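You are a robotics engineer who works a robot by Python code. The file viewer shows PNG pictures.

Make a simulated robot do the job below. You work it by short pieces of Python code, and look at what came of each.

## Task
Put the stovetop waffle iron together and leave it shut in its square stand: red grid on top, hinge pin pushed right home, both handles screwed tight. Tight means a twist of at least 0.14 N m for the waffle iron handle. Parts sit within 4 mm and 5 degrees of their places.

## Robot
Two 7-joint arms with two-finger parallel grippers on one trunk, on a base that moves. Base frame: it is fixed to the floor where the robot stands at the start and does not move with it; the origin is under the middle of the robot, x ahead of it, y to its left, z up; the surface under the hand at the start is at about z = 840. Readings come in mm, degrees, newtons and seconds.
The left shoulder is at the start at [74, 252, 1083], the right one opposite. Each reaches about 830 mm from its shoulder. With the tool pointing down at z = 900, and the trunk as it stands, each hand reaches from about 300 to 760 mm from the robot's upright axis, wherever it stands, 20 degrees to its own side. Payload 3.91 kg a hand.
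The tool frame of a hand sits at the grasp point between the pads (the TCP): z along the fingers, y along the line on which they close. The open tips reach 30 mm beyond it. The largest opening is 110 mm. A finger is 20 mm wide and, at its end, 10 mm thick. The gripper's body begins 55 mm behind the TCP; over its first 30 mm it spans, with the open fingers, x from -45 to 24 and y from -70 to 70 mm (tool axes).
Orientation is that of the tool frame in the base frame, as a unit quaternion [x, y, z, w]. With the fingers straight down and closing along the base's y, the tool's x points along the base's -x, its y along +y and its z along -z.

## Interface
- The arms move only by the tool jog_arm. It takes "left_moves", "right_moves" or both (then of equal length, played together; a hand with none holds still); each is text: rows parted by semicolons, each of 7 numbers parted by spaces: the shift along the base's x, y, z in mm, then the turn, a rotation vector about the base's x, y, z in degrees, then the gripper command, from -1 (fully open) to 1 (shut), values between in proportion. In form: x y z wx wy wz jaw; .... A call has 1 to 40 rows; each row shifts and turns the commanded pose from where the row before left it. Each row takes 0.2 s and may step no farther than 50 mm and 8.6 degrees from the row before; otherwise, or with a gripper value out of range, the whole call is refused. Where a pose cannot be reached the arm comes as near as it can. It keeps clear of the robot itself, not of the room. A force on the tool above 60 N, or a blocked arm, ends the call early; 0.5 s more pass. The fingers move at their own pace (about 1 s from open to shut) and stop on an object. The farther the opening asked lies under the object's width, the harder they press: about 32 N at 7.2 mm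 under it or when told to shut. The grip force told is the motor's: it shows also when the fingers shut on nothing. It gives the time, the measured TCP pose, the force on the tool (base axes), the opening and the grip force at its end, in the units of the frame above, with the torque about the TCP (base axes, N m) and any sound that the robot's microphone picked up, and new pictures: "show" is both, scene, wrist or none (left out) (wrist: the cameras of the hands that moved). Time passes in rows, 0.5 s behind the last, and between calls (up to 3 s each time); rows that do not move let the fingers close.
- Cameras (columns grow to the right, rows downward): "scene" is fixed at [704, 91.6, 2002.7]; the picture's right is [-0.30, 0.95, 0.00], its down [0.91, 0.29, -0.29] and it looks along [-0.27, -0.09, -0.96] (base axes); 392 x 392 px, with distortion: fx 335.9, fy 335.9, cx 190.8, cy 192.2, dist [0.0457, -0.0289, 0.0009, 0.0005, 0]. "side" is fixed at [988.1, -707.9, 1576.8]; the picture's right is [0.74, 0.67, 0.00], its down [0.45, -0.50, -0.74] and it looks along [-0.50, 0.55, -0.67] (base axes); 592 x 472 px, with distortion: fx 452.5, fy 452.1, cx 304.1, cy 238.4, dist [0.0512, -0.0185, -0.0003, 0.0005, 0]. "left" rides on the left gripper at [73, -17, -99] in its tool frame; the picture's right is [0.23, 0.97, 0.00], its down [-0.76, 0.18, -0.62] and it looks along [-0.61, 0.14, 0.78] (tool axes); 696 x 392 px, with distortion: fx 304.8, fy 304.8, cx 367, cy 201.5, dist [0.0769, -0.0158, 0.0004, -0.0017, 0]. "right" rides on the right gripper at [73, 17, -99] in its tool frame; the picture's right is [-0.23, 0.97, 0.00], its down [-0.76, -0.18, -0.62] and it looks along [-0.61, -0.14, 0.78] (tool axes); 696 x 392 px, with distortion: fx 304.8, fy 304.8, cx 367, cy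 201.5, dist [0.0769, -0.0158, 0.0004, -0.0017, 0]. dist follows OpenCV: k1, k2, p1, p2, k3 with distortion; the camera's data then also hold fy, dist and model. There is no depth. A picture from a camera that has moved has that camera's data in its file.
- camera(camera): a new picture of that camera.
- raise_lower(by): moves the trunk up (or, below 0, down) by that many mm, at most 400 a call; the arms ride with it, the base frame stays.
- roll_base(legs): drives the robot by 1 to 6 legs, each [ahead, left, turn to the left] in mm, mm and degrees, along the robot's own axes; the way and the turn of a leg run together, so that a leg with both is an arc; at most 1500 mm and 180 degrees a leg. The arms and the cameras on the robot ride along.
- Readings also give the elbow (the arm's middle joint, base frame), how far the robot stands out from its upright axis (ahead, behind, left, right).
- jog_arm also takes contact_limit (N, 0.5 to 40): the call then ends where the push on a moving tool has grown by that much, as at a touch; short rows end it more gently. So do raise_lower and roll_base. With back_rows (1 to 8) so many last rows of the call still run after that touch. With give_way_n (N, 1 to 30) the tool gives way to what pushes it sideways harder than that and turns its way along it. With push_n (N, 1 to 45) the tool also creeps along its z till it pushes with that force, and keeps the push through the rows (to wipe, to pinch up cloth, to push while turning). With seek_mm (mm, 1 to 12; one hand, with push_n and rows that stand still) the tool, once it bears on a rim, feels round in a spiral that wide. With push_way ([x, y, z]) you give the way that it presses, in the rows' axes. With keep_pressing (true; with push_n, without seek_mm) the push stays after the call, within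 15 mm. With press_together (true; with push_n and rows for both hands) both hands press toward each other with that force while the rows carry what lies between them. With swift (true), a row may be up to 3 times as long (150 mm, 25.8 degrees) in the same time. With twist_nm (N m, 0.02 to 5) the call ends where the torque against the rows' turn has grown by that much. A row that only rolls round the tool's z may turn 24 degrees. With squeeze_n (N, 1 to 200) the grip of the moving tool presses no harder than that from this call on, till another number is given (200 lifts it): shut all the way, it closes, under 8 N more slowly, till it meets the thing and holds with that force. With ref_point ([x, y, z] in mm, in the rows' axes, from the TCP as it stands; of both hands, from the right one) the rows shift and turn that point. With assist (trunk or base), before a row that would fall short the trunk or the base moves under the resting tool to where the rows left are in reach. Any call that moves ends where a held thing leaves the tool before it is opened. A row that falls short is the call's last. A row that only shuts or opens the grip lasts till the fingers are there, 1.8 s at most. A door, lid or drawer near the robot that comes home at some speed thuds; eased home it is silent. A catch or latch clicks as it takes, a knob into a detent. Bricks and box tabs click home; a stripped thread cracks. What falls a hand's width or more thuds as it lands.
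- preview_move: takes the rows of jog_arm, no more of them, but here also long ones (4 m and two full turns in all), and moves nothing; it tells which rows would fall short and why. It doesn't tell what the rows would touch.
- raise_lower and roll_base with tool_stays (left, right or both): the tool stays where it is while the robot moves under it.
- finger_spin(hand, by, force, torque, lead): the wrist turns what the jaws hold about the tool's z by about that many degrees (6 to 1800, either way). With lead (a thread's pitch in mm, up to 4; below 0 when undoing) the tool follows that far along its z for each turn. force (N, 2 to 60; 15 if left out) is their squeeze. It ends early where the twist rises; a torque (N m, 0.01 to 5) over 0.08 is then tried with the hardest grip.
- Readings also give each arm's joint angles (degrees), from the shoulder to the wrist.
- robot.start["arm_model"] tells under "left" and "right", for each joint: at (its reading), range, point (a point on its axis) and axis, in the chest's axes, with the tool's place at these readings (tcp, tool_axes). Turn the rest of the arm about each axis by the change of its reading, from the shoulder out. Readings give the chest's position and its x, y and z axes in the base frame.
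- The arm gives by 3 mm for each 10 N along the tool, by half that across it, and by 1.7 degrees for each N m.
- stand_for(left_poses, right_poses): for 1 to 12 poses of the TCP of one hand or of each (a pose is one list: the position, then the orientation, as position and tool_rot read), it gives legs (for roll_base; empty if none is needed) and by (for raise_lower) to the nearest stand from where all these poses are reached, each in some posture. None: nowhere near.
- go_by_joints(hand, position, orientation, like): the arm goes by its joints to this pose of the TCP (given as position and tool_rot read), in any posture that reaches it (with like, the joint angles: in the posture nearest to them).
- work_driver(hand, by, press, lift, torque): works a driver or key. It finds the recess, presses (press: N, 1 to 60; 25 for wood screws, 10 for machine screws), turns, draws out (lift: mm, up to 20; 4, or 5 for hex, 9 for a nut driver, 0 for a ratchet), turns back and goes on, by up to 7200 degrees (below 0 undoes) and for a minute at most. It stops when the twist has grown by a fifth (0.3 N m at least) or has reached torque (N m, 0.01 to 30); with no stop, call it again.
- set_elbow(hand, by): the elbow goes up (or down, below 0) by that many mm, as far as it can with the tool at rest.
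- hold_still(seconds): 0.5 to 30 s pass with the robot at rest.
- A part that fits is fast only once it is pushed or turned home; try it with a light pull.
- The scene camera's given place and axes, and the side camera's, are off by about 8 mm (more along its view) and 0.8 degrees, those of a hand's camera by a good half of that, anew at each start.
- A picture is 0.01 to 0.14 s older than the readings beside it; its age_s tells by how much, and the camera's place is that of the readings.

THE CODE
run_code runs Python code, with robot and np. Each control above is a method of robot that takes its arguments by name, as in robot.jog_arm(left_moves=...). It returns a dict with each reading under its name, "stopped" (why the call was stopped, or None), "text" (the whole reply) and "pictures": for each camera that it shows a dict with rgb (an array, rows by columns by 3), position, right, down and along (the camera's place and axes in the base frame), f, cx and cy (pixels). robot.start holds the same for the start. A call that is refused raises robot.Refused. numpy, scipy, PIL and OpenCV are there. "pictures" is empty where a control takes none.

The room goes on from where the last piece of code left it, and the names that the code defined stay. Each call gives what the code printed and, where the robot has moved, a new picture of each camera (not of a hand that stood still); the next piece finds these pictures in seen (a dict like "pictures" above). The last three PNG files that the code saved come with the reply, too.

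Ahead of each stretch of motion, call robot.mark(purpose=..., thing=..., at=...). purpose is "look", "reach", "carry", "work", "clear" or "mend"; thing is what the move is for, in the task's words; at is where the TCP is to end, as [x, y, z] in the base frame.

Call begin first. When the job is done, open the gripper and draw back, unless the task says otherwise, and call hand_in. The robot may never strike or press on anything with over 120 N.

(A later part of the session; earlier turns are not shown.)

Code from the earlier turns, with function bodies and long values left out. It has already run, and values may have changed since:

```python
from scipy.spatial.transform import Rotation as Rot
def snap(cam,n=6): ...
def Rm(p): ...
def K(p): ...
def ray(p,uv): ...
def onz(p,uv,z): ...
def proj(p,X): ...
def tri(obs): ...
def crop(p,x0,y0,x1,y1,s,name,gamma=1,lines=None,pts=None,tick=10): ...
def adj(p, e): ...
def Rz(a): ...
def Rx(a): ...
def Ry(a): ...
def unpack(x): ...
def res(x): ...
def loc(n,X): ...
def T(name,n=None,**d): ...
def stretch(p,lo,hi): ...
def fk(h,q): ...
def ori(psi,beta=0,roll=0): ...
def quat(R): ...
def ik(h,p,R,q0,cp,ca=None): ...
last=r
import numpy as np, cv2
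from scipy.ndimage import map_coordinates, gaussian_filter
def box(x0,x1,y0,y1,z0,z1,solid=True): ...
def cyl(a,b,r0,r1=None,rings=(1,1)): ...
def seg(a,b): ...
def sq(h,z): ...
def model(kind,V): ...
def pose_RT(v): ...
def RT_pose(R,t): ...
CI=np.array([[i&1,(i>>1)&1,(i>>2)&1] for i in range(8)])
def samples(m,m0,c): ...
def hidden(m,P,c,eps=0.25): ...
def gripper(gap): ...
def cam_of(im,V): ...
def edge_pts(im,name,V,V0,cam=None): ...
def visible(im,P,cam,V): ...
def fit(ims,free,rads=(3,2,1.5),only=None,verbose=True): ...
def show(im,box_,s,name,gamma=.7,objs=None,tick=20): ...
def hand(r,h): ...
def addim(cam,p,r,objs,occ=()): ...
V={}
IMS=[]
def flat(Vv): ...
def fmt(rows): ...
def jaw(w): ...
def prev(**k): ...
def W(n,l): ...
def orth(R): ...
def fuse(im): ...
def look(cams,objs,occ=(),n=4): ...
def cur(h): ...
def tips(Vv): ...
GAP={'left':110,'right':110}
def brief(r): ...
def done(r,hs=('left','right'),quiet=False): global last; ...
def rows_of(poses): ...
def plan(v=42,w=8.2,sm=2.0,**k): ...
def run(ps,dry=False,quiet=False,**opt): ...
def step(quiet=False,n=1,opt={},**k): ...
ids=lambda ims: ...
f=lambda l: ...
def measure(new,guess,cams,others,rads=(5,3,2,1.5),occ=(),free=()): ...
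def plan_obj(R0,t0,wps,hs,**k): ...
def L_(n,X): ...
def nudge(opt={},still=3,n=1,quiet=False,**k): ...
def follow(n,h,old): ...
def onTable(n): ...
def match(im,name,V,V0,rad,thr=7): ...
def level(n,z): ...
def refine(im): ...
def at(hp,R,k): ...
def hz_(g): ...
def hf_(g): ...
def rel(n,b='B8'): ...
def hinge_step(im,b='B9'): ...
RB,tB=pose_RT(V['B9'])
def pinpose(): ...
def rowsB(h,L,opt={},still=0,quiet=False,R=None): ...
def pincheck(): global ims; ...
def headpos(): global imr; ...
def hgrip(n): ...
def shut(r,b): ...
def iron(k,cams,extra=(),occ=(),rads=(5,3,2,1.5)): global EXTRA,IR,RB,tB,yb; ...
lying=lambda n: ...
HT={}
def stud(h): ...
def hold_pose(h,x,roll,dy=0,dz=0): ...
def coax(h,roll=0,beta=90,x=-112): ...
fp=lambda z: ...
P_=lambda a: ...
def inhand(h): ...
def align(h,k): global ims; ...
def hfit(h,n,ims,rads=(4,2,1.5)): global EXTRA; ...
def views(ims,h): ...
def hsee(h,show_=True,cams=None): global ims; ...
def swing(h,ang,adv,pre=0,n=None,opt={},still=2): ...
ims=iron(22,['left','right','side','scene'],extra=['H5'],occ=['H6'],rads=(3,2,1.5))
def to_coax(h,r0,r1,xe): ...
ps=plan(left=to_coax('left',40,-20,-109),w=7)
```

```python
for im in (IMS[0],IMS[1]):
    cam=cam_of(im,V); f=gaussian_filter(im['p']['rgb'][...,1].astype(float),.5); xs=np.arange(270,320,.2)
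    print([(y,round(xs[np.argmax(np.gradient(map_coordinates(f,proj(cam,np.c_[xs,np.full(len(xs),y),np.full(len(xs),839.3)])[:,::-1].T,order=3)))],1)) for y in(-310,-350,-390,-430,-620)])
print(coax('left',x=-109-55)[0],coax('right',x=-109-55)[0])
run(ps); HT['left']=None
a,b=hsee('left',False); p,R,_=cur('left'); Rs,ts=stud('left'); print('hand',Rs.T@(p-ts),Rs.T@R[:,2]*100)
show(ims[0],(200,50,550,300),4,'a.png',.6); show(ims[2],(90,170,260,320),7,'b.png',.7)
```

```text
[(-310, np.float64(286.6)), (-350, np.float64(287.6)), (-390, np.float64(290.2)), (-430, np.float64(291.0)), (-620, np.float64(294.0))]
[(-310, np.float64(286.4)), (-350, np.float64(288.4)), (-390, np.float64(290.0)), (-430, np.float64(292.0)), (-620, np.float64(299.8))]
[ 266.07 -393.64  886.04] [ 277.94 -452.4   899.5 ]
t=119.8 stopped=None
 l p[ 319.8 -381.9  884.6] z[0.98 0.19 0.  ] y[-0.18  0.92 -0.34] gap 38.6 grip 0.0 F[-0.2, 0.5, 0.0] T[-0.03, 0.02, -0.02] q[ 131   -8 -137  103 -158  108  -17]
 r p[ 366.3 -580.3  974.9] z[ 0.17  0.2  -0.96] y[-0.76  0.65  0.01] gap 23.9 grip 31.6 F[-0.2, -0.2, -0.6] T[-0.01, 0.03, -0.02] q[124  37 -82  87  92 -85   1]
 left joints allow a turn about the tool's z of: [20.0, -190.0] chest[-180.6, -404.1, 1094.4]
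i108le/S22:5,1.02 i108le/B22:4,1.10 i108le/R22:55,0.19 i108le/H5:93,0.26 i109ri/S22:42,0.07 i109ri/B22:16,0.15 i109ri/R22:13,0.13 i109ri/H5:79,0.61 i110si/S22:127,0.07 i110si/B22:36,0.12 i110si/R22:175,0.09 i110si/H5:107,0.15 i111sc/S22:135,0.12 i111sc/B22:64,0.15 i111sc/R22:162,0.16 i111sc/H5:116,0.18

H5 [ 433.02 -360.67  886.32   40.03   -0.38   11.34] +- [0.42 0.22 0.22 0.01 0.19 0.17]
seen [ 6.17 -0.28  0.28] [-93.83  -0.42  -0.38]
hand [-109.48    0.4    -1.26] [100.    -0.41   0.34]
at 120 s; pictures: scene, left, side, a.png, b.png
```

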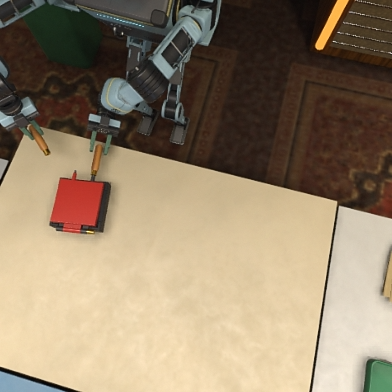

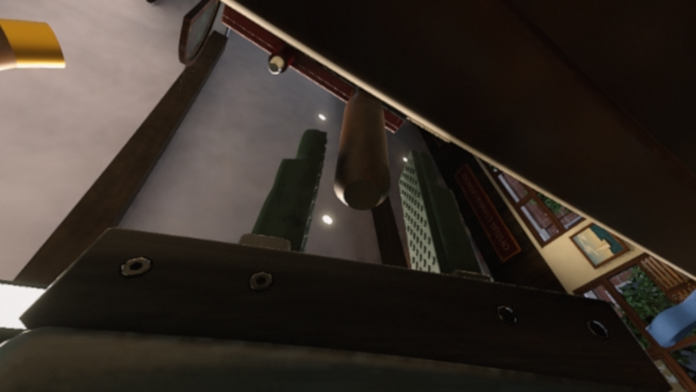

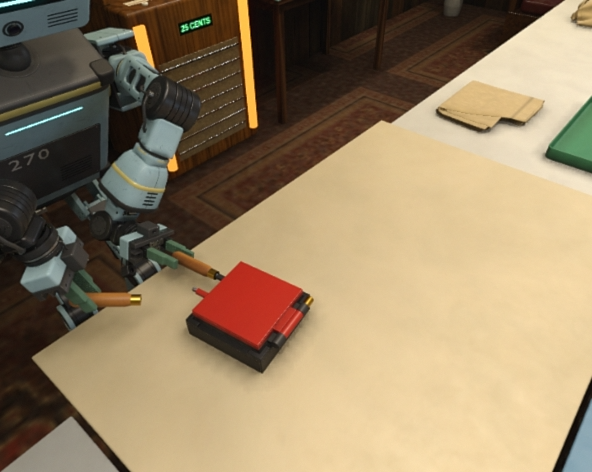

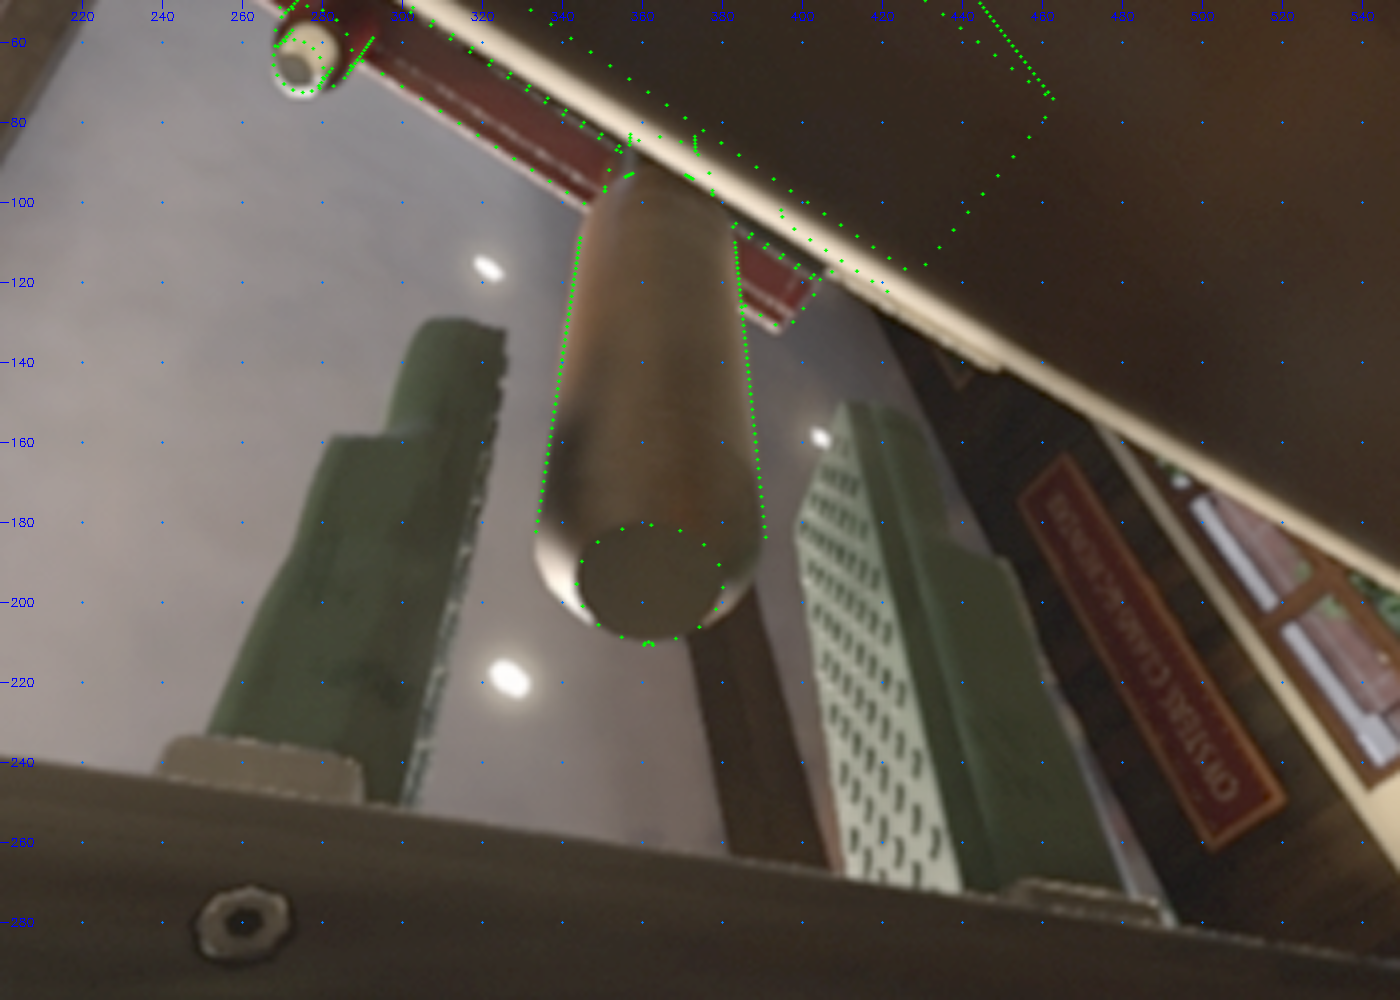

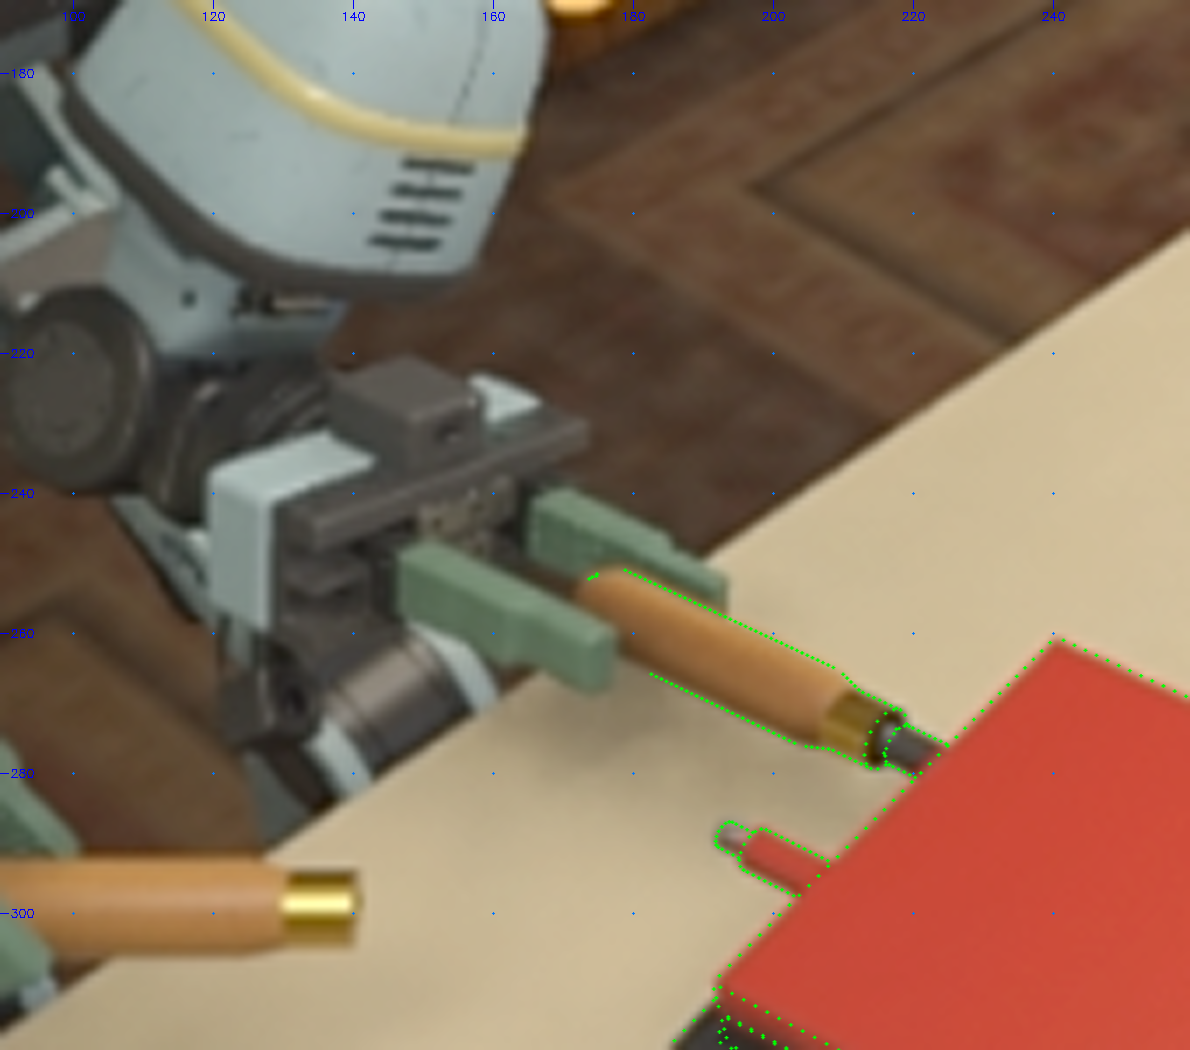

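```python
robot.mark(purpose="work",thing="handle of the black grid",at=list(coax('left',x=-104)[0].round()))
GAP['left']=33; rowsB('left',[[0.5,-.6,.9]],quiet=True)
r=done(robot.finger_spin(hand='left',by=720,force=14,torque=0.22,lead=1.25)); GAP['left']=last['left_finger_gap']
V['H5'][:3]+=RB@[2.5,0,0]
def hstate(h,k):
    global ims
    n='H5' if h=='left' else 'H6'; o='right' if h=='left' else 'left'
    ims=iron(k,[o,'side','scene'],occ=['H5','H6'],rads=(3,2,1.5))
    for im in ims: im['objs'].append(n); im['occ'].remove(n)
    hfit(h,n,ims,rads=(5,3,2,1.5)); p,R,_=cur(h); Rs,ts=stud(h); print('hand',Rs.T@(p-ts),Rs.T@R[:,2]*100)
    for im,nm,w,s in((ims[0],'a.png',70,8),(ims[1],'b.png',36,14)):
        c=proj(cam_of(im,V),ts).astype(int); show(im,(max(c[0]-w,0),max(c[1]-w*2//3,0),c[0]+w,c[1]+w*2//3),s,nm,.6,tick=10)
hstate('left',23)
```

```text
t=147.9 stopped=the arm was blocked (upper arm on the robot's body); the commanded pose is now the measured one
 l p[ 319.7 -380.6  886.8] z[0.98 0.2  0.  ] y[ 0.07 -0.32 -0.95] gap 23.9 grip 12.4 F[-0.6, -2.2, 2.6] T[0.01, 0.02, -0.03] q[ 136  -14 -143  103 -149  104   80]
 r p[ 366.  -580.8  975. ] z[ 0.17  0.2  -0.96] y[-0.76  0.65  0.01] gap 23.9 grip 31.4 F[0.1, -0.5, -0.2] T[-0.02, 0.02, 0.0] q[124  37 -82  87  92 -84   1]
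 the left upper arm leant on something, up to 66 N
 hardest press of base, trunk or arm so far: 65 N
 stops so far: 1
 fingers rolled: 177.0
 strokes: 11 chest[-182.4, -404.6, 1097.1]
i112ri/S23:39,0.10 i112ri/B23:14,0.09 i112ri/R23:14,0.06 i113si/S23:131,0.07 i113si/B23:39,0.12 i113si/R23:171,0.08 i114sc/S23:131,0.12 i114sc/B23:54,0.09 i114sc/R23:163,0.17

S23 [ 541.32 -369.08  839.33    0.      0.     11.7 ] +- [0.2  0.18 0.05 0.02 0.02 0.15]
B23 [ 540.99 -369.54  879.55    0.      0.     10.88] +- [0.37 0.31 0.21 0.02 0.02 0.18]
R23 [ 541.09 -369.49  905.57 -180.01    0.01   10.85] +- [0.23 0.19 0.22 0.05 0.05 0.14]
[array([ 0.09, -0.2 ,  0.01, -0.08, -0.04,  0.04])]
i112ri/S23:39,0.13 i112ri/B23:15,0.13 i112ri/R23:14,0.07 i112ri/H5:89,0.26 i113si/S23:131,0.07 i113si/B23:34,0.11 i113si/R23:171,0.08 i113si/H5:87,0.09 i114sc/S23:131,0.12 i114sc/B23:51,0.09 i114sc/R23:163,0.17 i114sc/H5:88,0.10

H5 [ 433.54 -359.84  886.02   40.03   -0.39   10.9 ] +- [0.43 0.41 0.42 0.01 0.43 0.5 ]
seen [ 7.31 -0.19  0.17] [-92.69  -0.22  -0.5 ]
hand [-108.4     0.92    0.95] [99.99  1.44  0.15]
at 148 s; hardest press of base, trunk or arm so far: 65 N; pictures: scene, left, side, a.png, b.png
```

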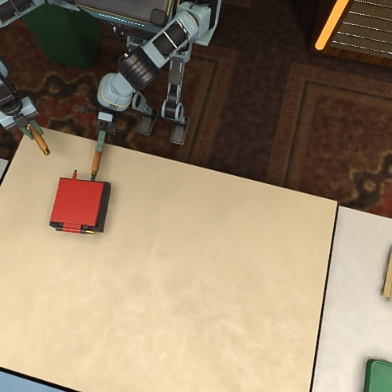

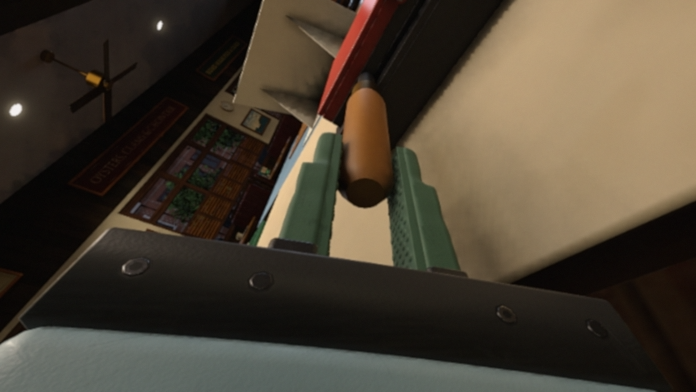

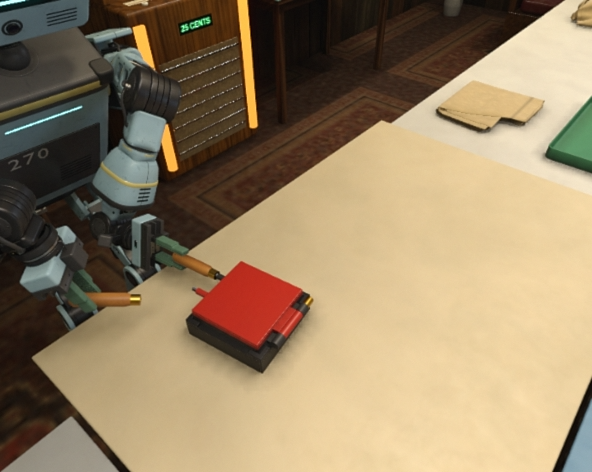

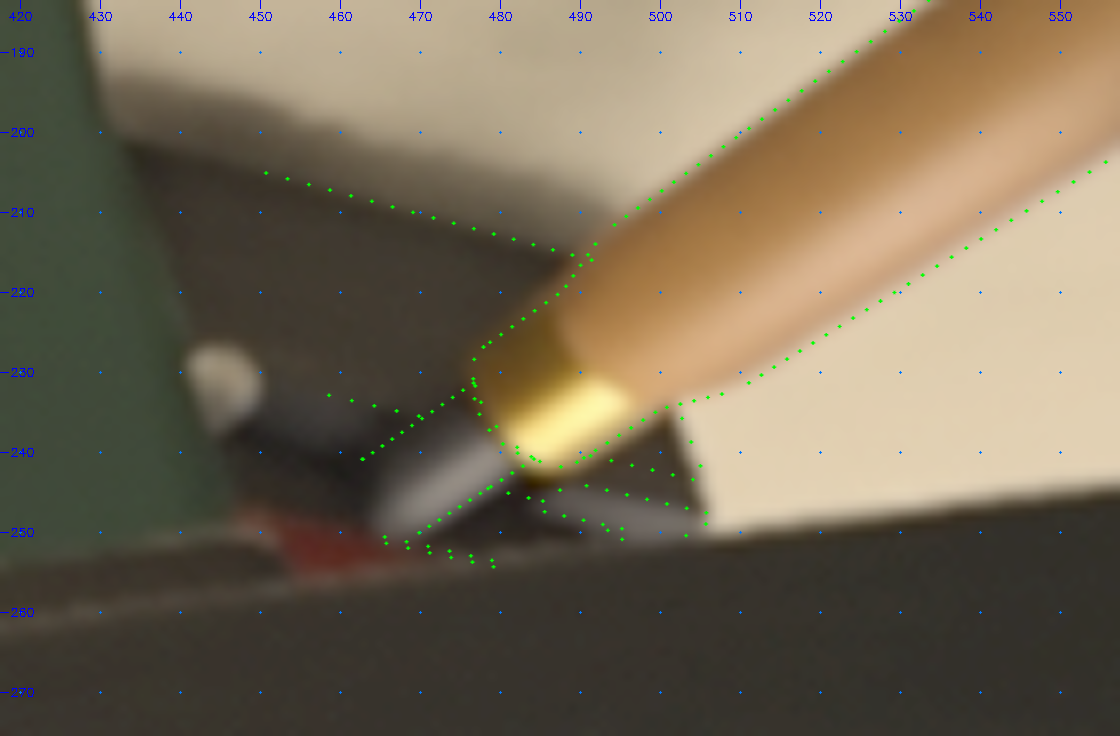

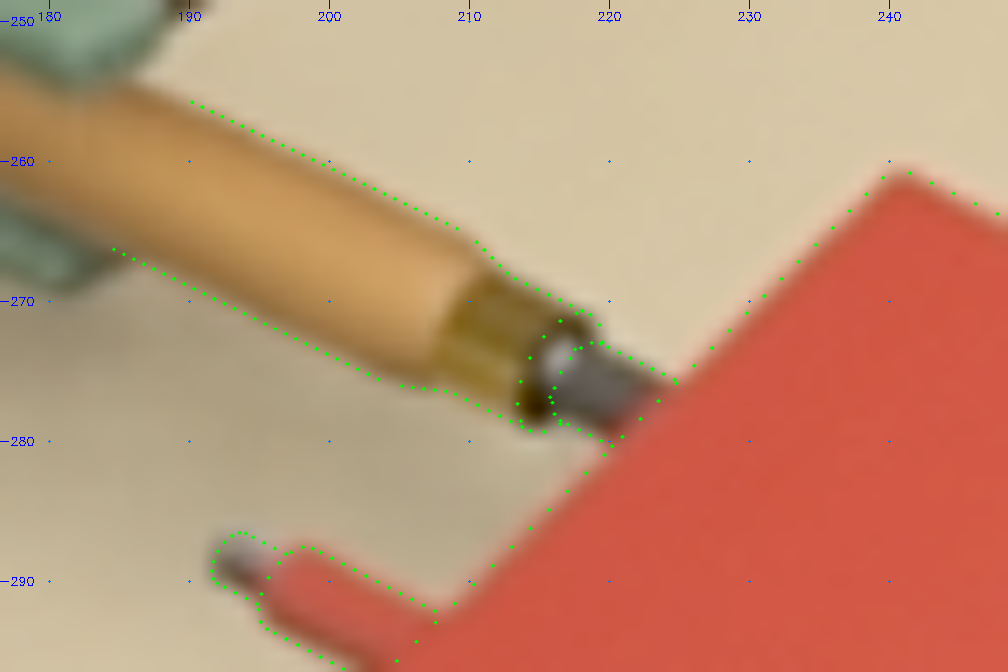

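```python
print(last['text'])
def clearance(ps):
    out=[]
    for p,R,g in ps:
        pts=[b[1]+CI*(b[2]-b[1]) for b in gripper(g)+[box(55,105,-38,38,-135,-80)]]; X=np.concatenate(pts)@R.T+p
        out.append(np.maximum(X[:,2]-839.3,(289-0.036*(X[:,1]+370))-X[:,0]).min())
    return np.round(out)
pl,Rl,_=cur('left'); GAP['left']=38
wp=[(pl-Rl[:,0]*15+RB@[0,13,0],None),(pl+RB@[0,60,2],None),(pl+RB@[5,115,50],None),([345,-240,975],ori(5,55,-55)),([420,-240,960],ori(-30,10))]
ps=plan(left=wp,v=28,w=7.5); print(clearance(ps['left'])); run(ps,dry=True)
CP=np.array(last['chest position']); q=np.array(last['left_joint angles'])
for p,R,g in ps['left'][::2]:
    q,e,pts=ik('left',p,R,q,CP); print(q.round(),round(e,1))
```

```text
clock: 147.9
left_position: [319.7, -380.6, 886.8]
left_tool_rot: [0.614, -0.35, 0.531, -0.468]
left_ft_force: [-0.6, -2.2, 2.6]
left_torque: [0.01, 0.02, -0.03]
left_finger_gap: 23.9
left_grasp_force: 12.4
left_joint angles: [135.8, -14.3, -143.4, 102.6, -149.4, 103.9, 79.8]
left_elbow: [147.3, -250.6, 1142.0]
right_position: [366.0, -580.8, 975.0]
right_tool_rot: [-0.417, 0.899, 0.059, 0.119]
right_ft_force: [0.1, -0.5, -0.2]
right_torque: [-0.02, 0.02, 0.0]
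right_finger_gap: 23.9
right_grasp_force: 31.4
right_joint angles: [123.8, 37.1, -82.2, 87.2, 92.1, -84.4, 0.8]
right_elbow: [118.1, -833.5, 1105.5]
the left upper arm leant on something, up to 66 N
trunk travel left (down, up): [-350.0, 164.0]
robot x, y, heading: [-235.8, -404.8, -0.0]
stands out: [652.0, 306.0, 319.0, 502.0]
chest position: [-182.4, -404.6, 1097.1]
chest axes: [[0.8595, 0.0015, -0.5111], [-0.0016, 1.0, 0.0003], [0.5111, 0.0006, 0.8595]]
hardest press of base, trunk or arm so far: 65 N
stops so far: 1
stopped: the arm was blocked (upper arm on the robot's body); the commanded pose is now the measured one
fingers rolled: 177.0
strokes: 11
[ 8.  7.  6. 10. 24. 30. 36. 37. 43. 50. 55. 60. 66. 73. 77. 80. 84. 88. 88. 87. 86. 85. 85. 85. 85. 86. 87. 87. 88.]
28 rows: left hand would fall short: row 7, 8, 9, 10, 11, 12, 13, 14, 15, 16, 17, 18, 19, 20, 21, 22, 23, 24, 25, 26, 27 (row 7: joint 3, 5 at its end (1 is at the shoulder); short by 5.0 mm and 3.0 degrees; another posture of the arm reaches the last pose; with assist the robot looks for a place from which the rows are in reach)
[ 136.  -14. -143.  102. -150.  104.   80.] 0.0
[ 137.  -12. -145.  107. -151.  105.   82.] 0.0
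[ 140.   -5. -147.  116. -155.  107.   84.] 0.0
[ 145.    4. -147.  124. -161.  106.   80.] 0.0
[ 149.    8. -147.  126. -164.   99.   67.] 14.7
[ 154.   12. -147.  128. -164.   87.   52.] 31.8
[ 160.   19. -147.  128. -164.   70.   34.] 42.3
[  67.   41.  -39.  127. -164.   58.  -73.] 0.1
[  76.   45.  -42.  122. -146.   57.  -88.] 0.0
[  85.   45.  -46.  115. -130.   61. -106.] 0.0
[  92.   42.  -49.  107. -118.   69. -122.] 0.0
[  99.   37.  -53.   97. -112.   78. -136.] 0.0
[ 105.   32.  -57.   86. -108.   87. -149.] 0.0
[ 111.   26.  -61.   74. -107.   95. -162.] 0.0
[ 113.   22.  -64.   68. -108.   99. -169.] 0.0
at 148 s; hardest press of base, trunk or arm so far: 65 N; pictures: scene, side
```

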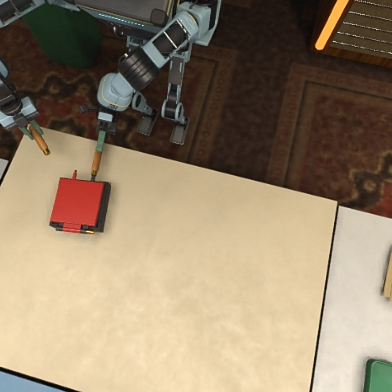

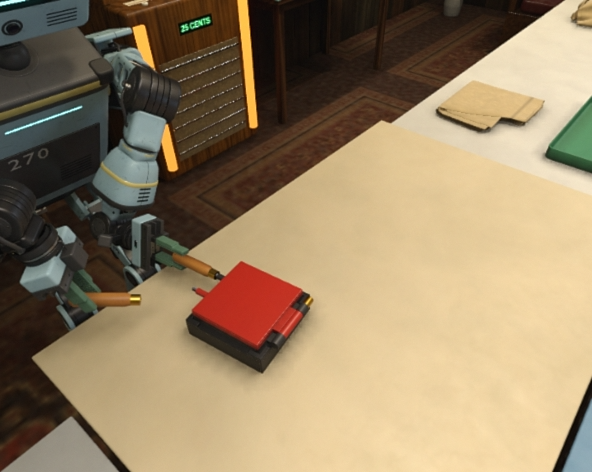

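```python
Pd=lambda a:Rot.from_rotvec(RB[:,1]*np.radians(a)).as_matrix()
wp=[(pl-Rl[:,0]*15+RB@[0,13,0],None),(pl+RB@[0,50,3],Pd(6)@Rl),(pl+RB@[20,65,35],Pd(35)@Rl),(pl+RB@[55,85,65],Pd(65)@Rl@Rz(30)),([420,-240,960],ori(-25,10))]
ps=plan(left=wp,v=25,w=8); print(clearance(ps['left'])); run(ps,dry=True)
q=np.array(last['left_joint angles'])
for p,R,g in ps['left'][::2]:
    q,e,pts=ik('left',p,R,q,CP); print(q.round(),round(e,1))
```

```text
[ 8.  7.  6.  9. 17. 23. 30. 36. 42. 48. 54. 61. 66. 70. 70. 71. 72. 73. 75. 76. 77. 79. 80. 82. 83. 85. 86. 87. 88.]
28 rows: every row is in reach
[ 136.  -14. -143.  102. -150.  104.   80.] 0.0
[ 137.  -12. -145.  107. -150.  104.   82.] 0.0
[ 143.   -3. -141.  115. -147.   94.   78.] 0.0
[ 149.    6. -135.  116. -137.   78.   66.] 0.0
[ 154.   12. -133.  113. -124.   64.   46.] 0.0
[ 155.   16. -131.  107. -108.   57.   18.] 0.0
[ 152.   19. -126.   99.  -92.   60.  -11.] 0.0
[ 151.   21. -125.   95.  -88.   60.  -32.] 0.0
[ 150.   23. -123.   93.  -86.   59.  -52.] 0.0
[ 148.   25. -121.   91.  -84.   59.  -73.] 0.0
[ 146.   26. -119.   87.  -80.   61.  -94.] 0.0
[ 143.   26. -116.   82.  -77.   64. -114.] 0.0
[ 141.   25. -114.   77.  -75.   67. -134.] 0.0
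[ 139.   24. -112.   71.  -73.   71. -154.] 0.0
[ 139.   23. -111.   68.  -72.   74. -164.] 0.0
at 148 s; hardest press of base, trunk or arm so far: 65 N; pictures: scene, side
```

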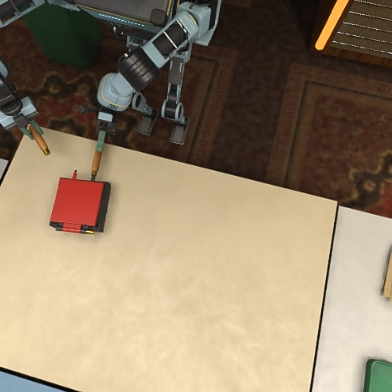

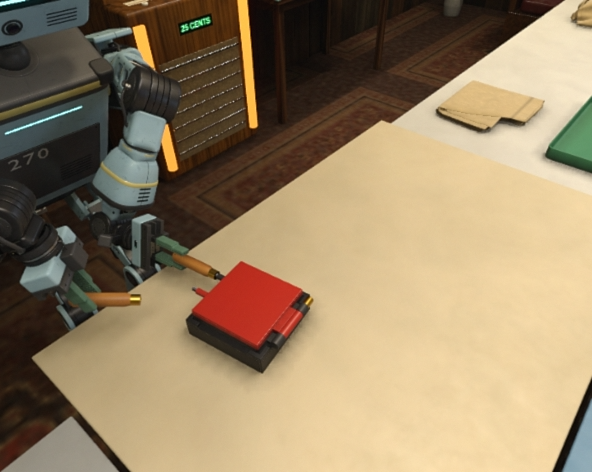

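```python
robot.mark(purpose="mend",thing="handle of the black grid",at=[405,-245,955])
step(left=[38],quiet=True); print(last['stopped'],[l for l in last['text'].split('\n') if 'lean' in l])
wp[-1]=([405,-245,955],ori(-15,10))
run(plan(left=wp,v=25,w=8))
ims=iron(24,['left','right','side','scene'],occ=['H5','H6'],rads=(3,2,1.5))
for im in ims: im['objs'].append('H5'); im['occ'].remove('H5')
hfit('left','H5',ims)
show(ims[0],(0,0,330,230),4.5,'a.png',.6)
```

```text
None ['the left upper arm leant on something, up to 35 N']
t=154.2 stopped=None
 l p[ 403.3 -246.9  955.1] z[ 0.17 -0.05 -0.98] y[ 0.26  0.96 -0.  ] gap 38.0 grip 0.0 F[0.4, -1.4, 0.1] T[0.02, -0.01, 0.0] q[ 138   25 -110   74  -77   74 -148]
 r p[ 366.2 -580.6  975.2] z[ 0.17  0.2  -0.96] y[-0.76  0.65  0.01] gap 23.9 grip 31.6 F[0.5, 0.3, -0.8] T[0.0, 0.01, 0.01] q[124  37 -82  87  92 -84   1]
 left joints allow a turn about the tool's z of: [20.0, -330.0]
 the left upper arm leant on something, up to 21 N
 hardest press of base, trunk or arm so far: 65 N
 stops so far: 1 chest[-182.2, -404.4, 1097.4]
i115le/S24:58,0.14 i115le/B24:15,0.09 i115le/R24:77,0.37 i116ri/S24:27,0.21 i116ri/B24:22,0.18 i116ri/R24:14,0.06 i117si/S24:131,0.10 i117si/B24:42,0.11 i117si/R24:173,0.09 i118sc/S24:132,0.12 i118sc/B24:55,0.11 i118sc/R24:161,0.17

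S24 [ 541.24 -369.09  839.33   -0.      0.     11.58] +- [0.18 0.16 0.05 0.02 0.02 0.12]
B24 [ 540.92 -369.55  879.58   -0.     -0.     10.79] +- [0.29 0.27 0.17 0.02 0.02 0.16]
R24 [ 541.07 -369.62  905.61 -180.      0.01   10.75] +- [0.19 0.17 0.17 0.05 0.05 0.12]
[array([ 0.28,  0.09,  0.55,  0.04, -0.22,  0.08]), array([ 0.1 , -0.19,  0.01, -0.07, -0.04,  0.04])]
i115le/S24:57,0.14 i115le/B24:16,0.10 i115le/R24:79,0.33 i115le/H5:75,0.08 i116ri/S24:29,0.17 i116ri/B24:16,0.14 i116ri/R24:14,0.06 i116ri/H5:124,0.20 i117si/S24:131,0.10 i117si/B24:36,0.11 i117si/R24:173,0.09 i117si/H5:125,0.09 i118sc/S24:132,0.12 i118sc/B24:50,0.11 i118sc/R24:161,0.17 i118sc/H5:75,0.20

H5 [ 433.51 -359.46  885.45   40.03   -0.32   10.76] +- [0.28 0.19 0.21 0.01 0.17 0.18]
seen [ 7.37  0.03 -0.44] [-92.62   0.09  -0.99]
at 154 s; hardest press of base, trunk or arm so far: 65 N; pictures: scene, left, side, a.png
```

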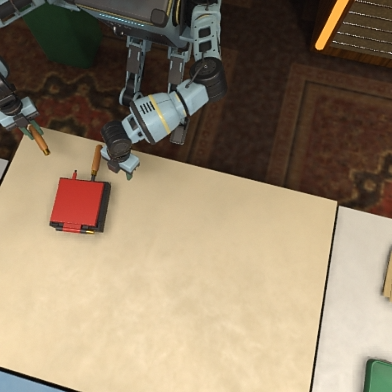

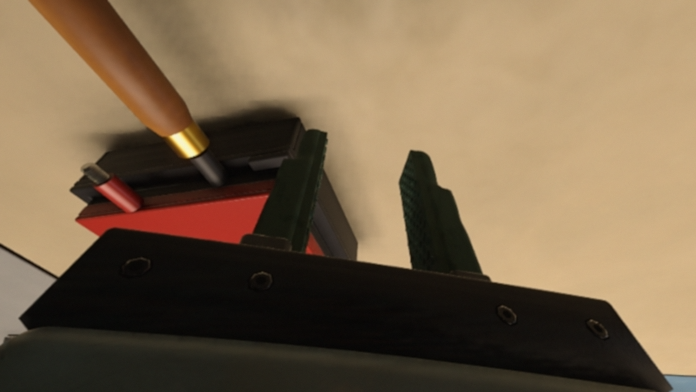

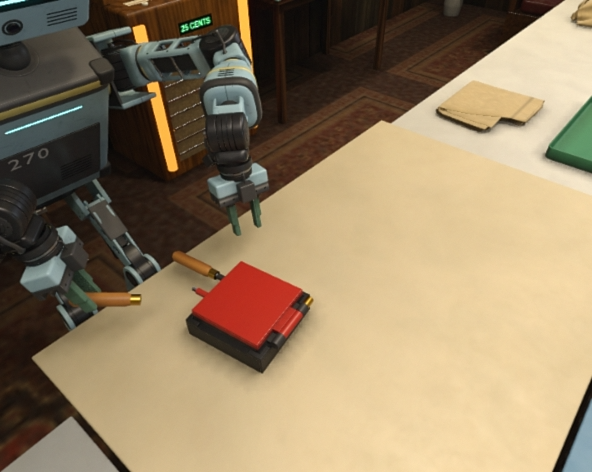

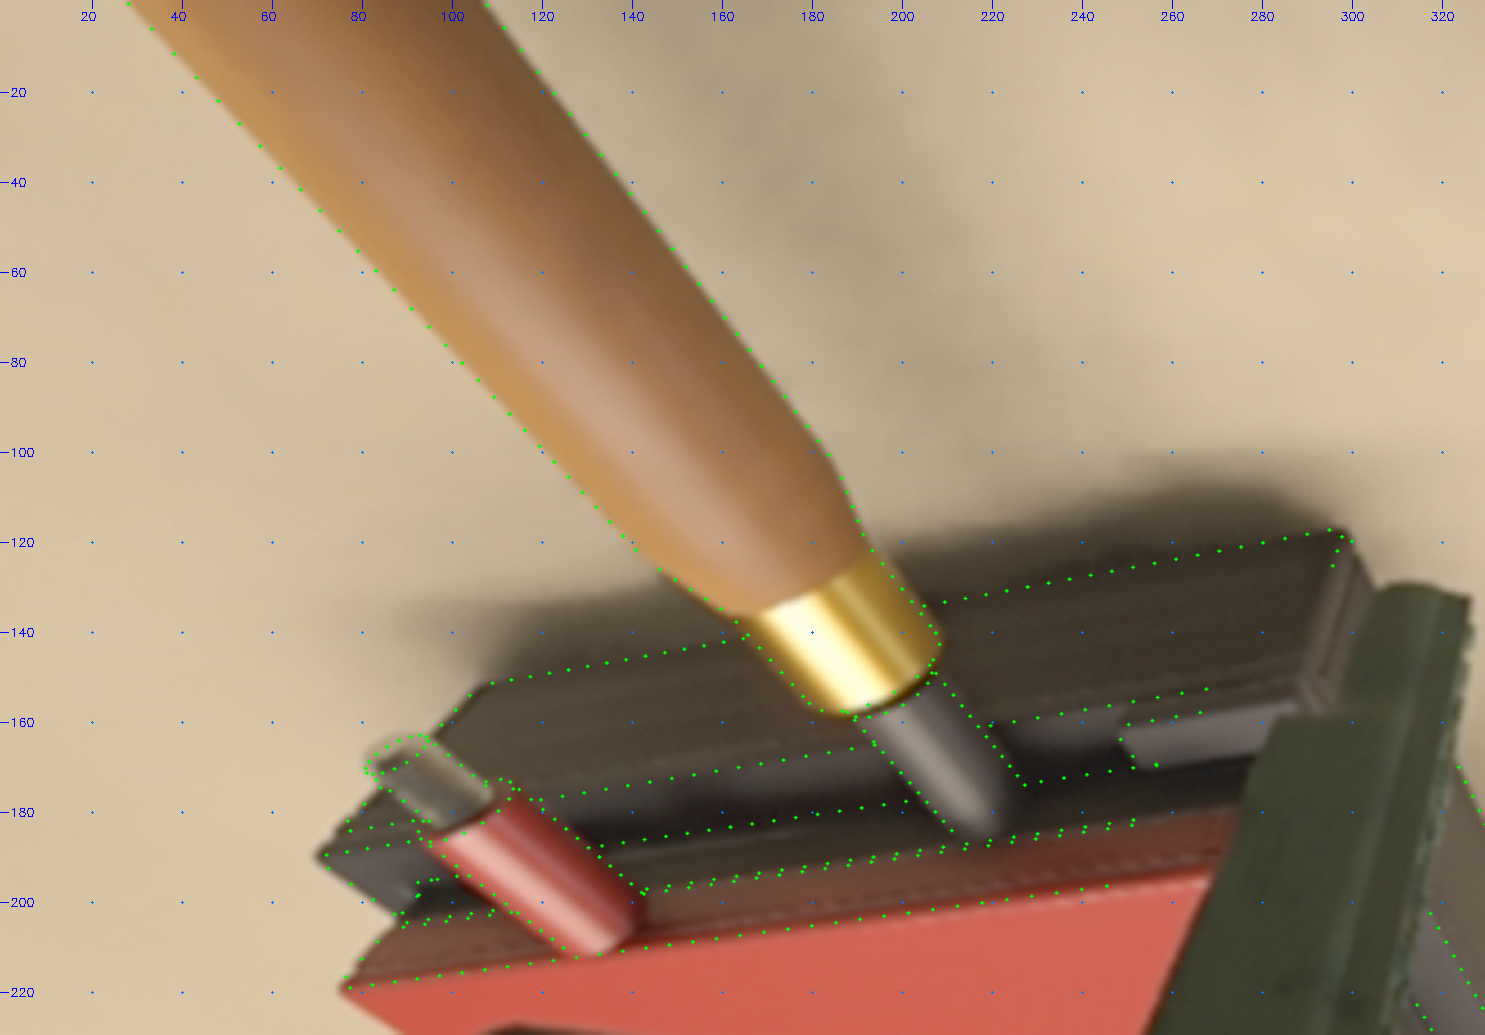

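```python
robot.mark(purpose="carry",thing="handle of the red grid",at=list(hold_pose('right',-5,-25)[0].round()))
run(plan(right=[hold_pose('right',-25,-18,-12,14),hold_pose('right',-5,-25),hold_pose('right',6,-25),hold_pose('right',6,15),hold_pose('right',6,55),coax('right',20,55,-100),coax('right',-20),coax('right',-110),coax('right',-200),coax('right',-110),coax('right',-20),coax('right',45)]),dry=True)
run(plan(right=[hold_pose('right',-25,-18,-12,14),hold_pose('right',-5,-25)],v=25))
V['H6']=inhand('right'); Rs,ts=stud('right'); print('by hand',Rs.T@(W('H6',[0,0,0])-ts))
a,b=hsee('right')
```

```text
82 rows: every row is in reach
t=156.3 stopped=None
 l p[ 403.9 -245.9  954.9] z[ 0.17 -0.05 -0.98] y[ 0.26  0.97 -0.  ] gap 38.0 grip 0.1 F[-1.3, 0.2, -1.0] T[0.02, 0.02, 0.0] q[ 138   25 -110   74  -77   74 -148]
 r p[ 340.4 -429.3  920.2] z[ 0.49 -0.31 -0.82] y[-0.16  0.89 -0.43] gap 23.9 grip 31.7 F[0.0, 0.8, -1.2] T[-0.02, 0.01, -0.01] q[126   7 -98  88  63 -97  64]
 right joints allow a turn about the tool's z of: [120.0, -240.0]
 hardest press of base, trunk or arm so far: 65 N
 stops so far: 1 chest[-180.9, -404.3, 1094.3]
by hand [-6.76 -0.81  1.72]
i119ri/S24:29,0.16 i119ri/B24:8,0.51 i119ri/R24:38,0.10 i119ri/H6:65,0.24 i120le/S24:61,0.12 i120le/B24:15,0.26 i120le/R24:73,0.28 i120le/H6:46,0.29 i121si/S24:133,0.09 i121si/B24:41,0.13 i121si/R24:169,0.08 i121si/H6:79,0.06 i122sc/S24:130,0.12 i122sc/B24:56,0.11 i122sc/R24:160,0.16 i122sc/H6:72,0.11

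H6 [ 431.06 -421.98  899.53  -25.15   -0.42   10.38] +- [0.22 0.21 0.21 0.01 0.22 0.2 ]
seen [-6.84 -0.92  0.21] [-106.84   -0.28   -0.53]
at 156 s; hardest press of base, trunk or arm so far: 65 N; pictures: scene, right, side, a.png, b.png, c.png
```

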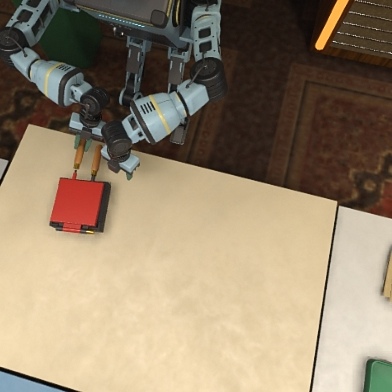

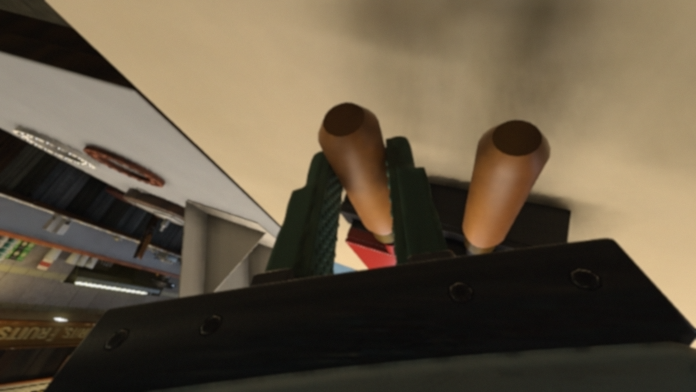

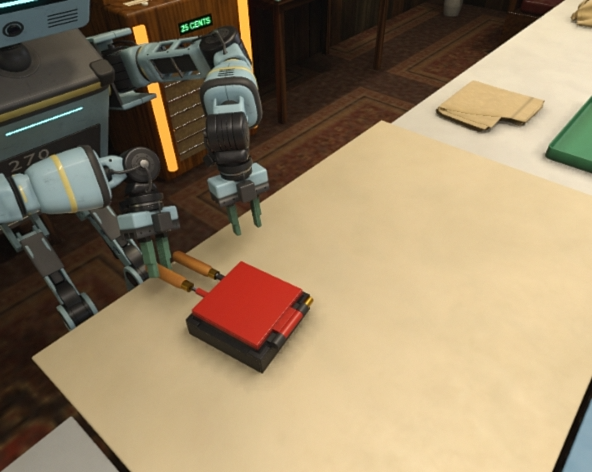

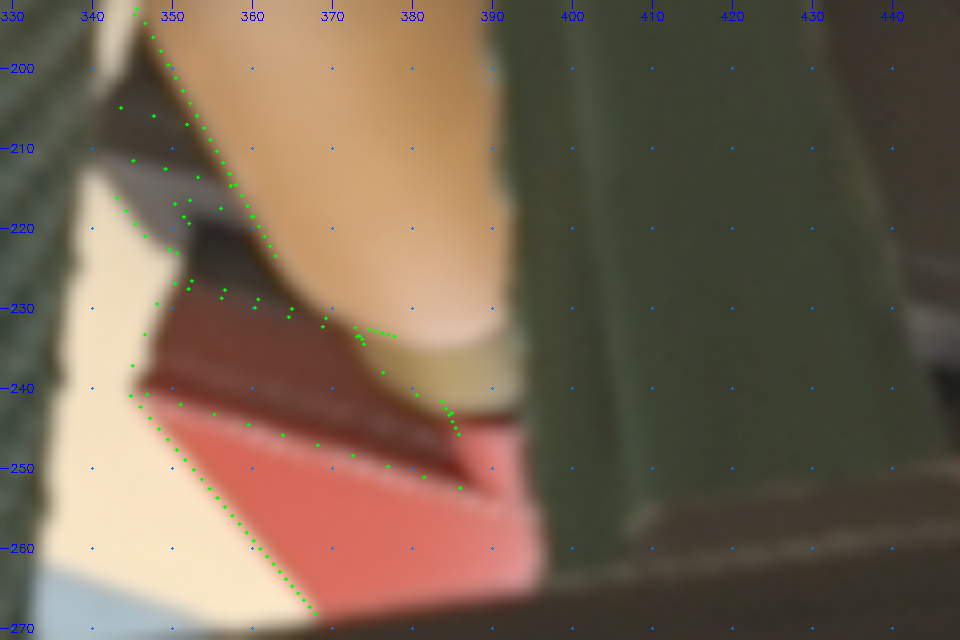

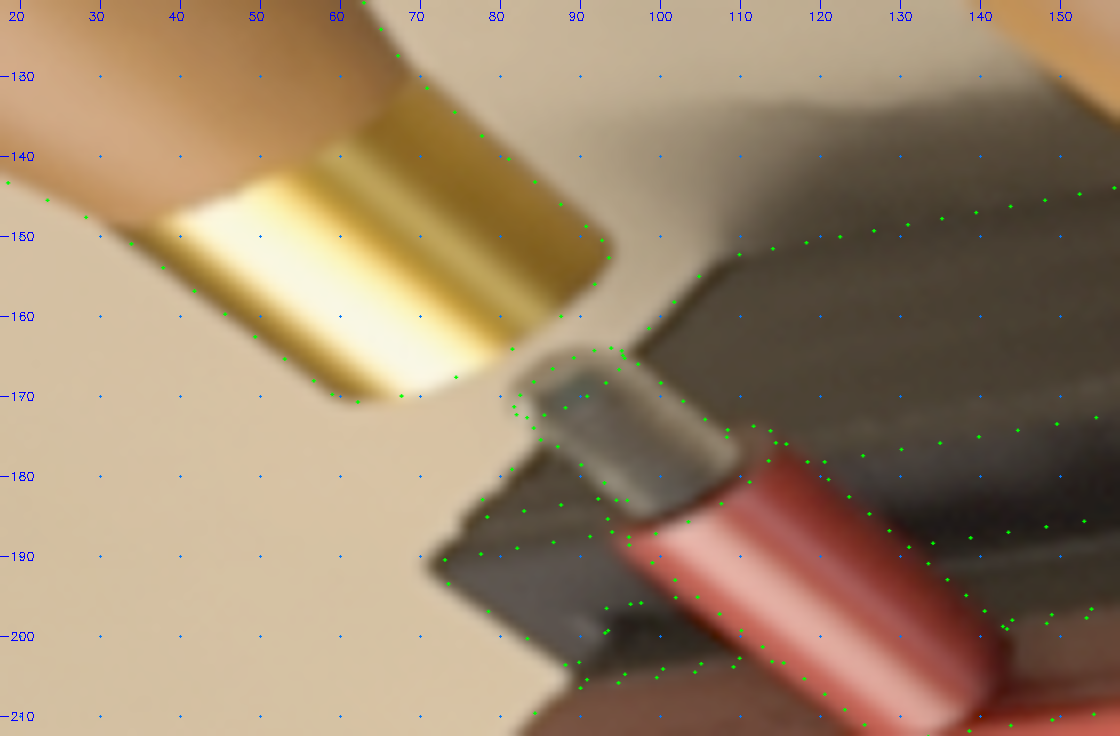

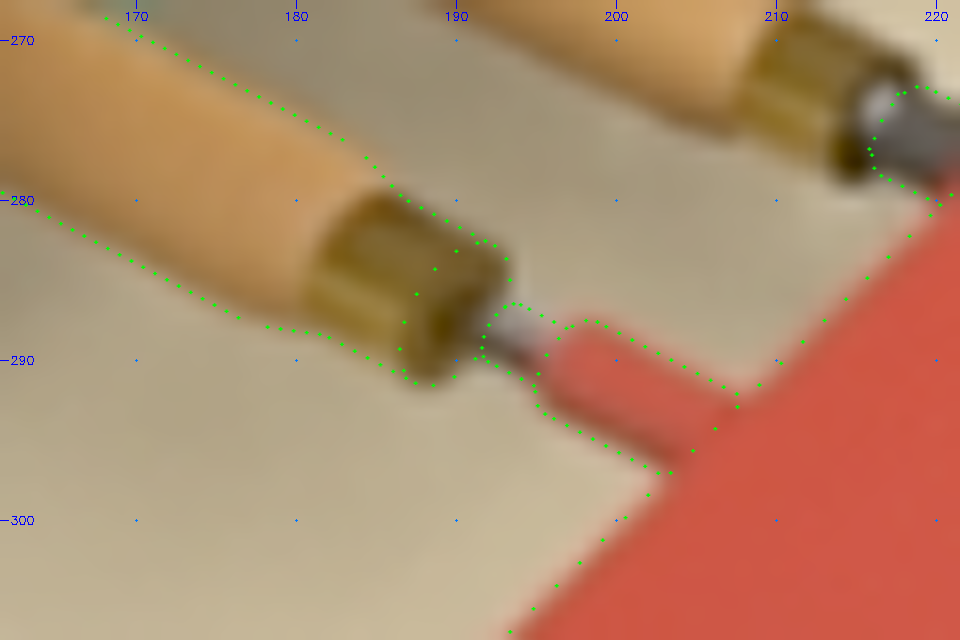

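```python
p,R,_=cur('right'); Rh,th=pose_RT(V['H6']); HT['right']=(R.T@Rh,(R.T@(th-p)+HT['right'][1])/2)
robot.mark(purpose="work",thing="handle of the red grid",at=list(hold_pose('right',6,55)[0].round()))
rowsB('right',[[2.5,.5,-.1],[2.5,.2,0]]+[[1.3,0,0]]*9,dict(contact_limit=3.5))
a,b=hsee('right')
```

```text
t=158.6 stopped=stopped in row 9 (right hand): the force on the tool changed by as much as was asked; the commanded pose now lies on the row's line, as far along as the tool got
 l p[ 403.9 -245.6  954.8] z[ 0.17 -0.05 -0.98] y[ 0.26  0.97 -0.  ] gap 38.0 grip 0.1 F[0.0, -0.4, 0.1] T[0.02, 0.01, -0.01] q[ 138   25 -110   74  -77   74 -148]
 r p[ 353.9 -425.3  919.1] z[ 0.49 -0.31 -0.82] y[-0.16  0.89 -0.43] gap 23.9 grip 31.8 F[0.4, 0.1, 0.5] T[-0.04, 0.11, 0.0] q[126   6 -97  85  62 -96  62]
 right joints allow a turn about the tool's z of: [130.0, -240.0]
 hardest press of base, trunk or arm so far: 65 N
 stops so far: 1
 stopped in row 9 (right hand): the force on the tool changed by as much as was asked; the commanded pose now lies on the row's line, as far along as the tool got chest[-180.8, -404.1, 1094.3]
i123ri/S24:18,0.39 i123ri/B24:13,0.39 i123ri/R24:45,0.17 i123ri/H6:72,0.14 i124le/S24:56,0.13 i124le/B24:16,0.25 i124le/R24:57,0.32 i124le/H6:50,0.18 i125si/S24:132,0.09 i125si/B24:41,0.11 i125si/R24:158,0.12 i125si/H6:83,0.05 i126sc/S24:131,0.12 i126sc/B24:59,0.12 i126sc/R24:146,0.16 i126sc/H6:67,0.08

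H6 [ 443.53 -418.4   899.87  -25.23   -0.26   10.58] +- [0.27 0.21 0.2  0.01 0.2  0.19]
seen [6.07 0.27 0.54] [-93.92   0.57   0.1 ]
at 159 s; hardest press of base, trunk or arm so far: 65 N; pictures: scene, right, side, a.png, b.png, c.png
```

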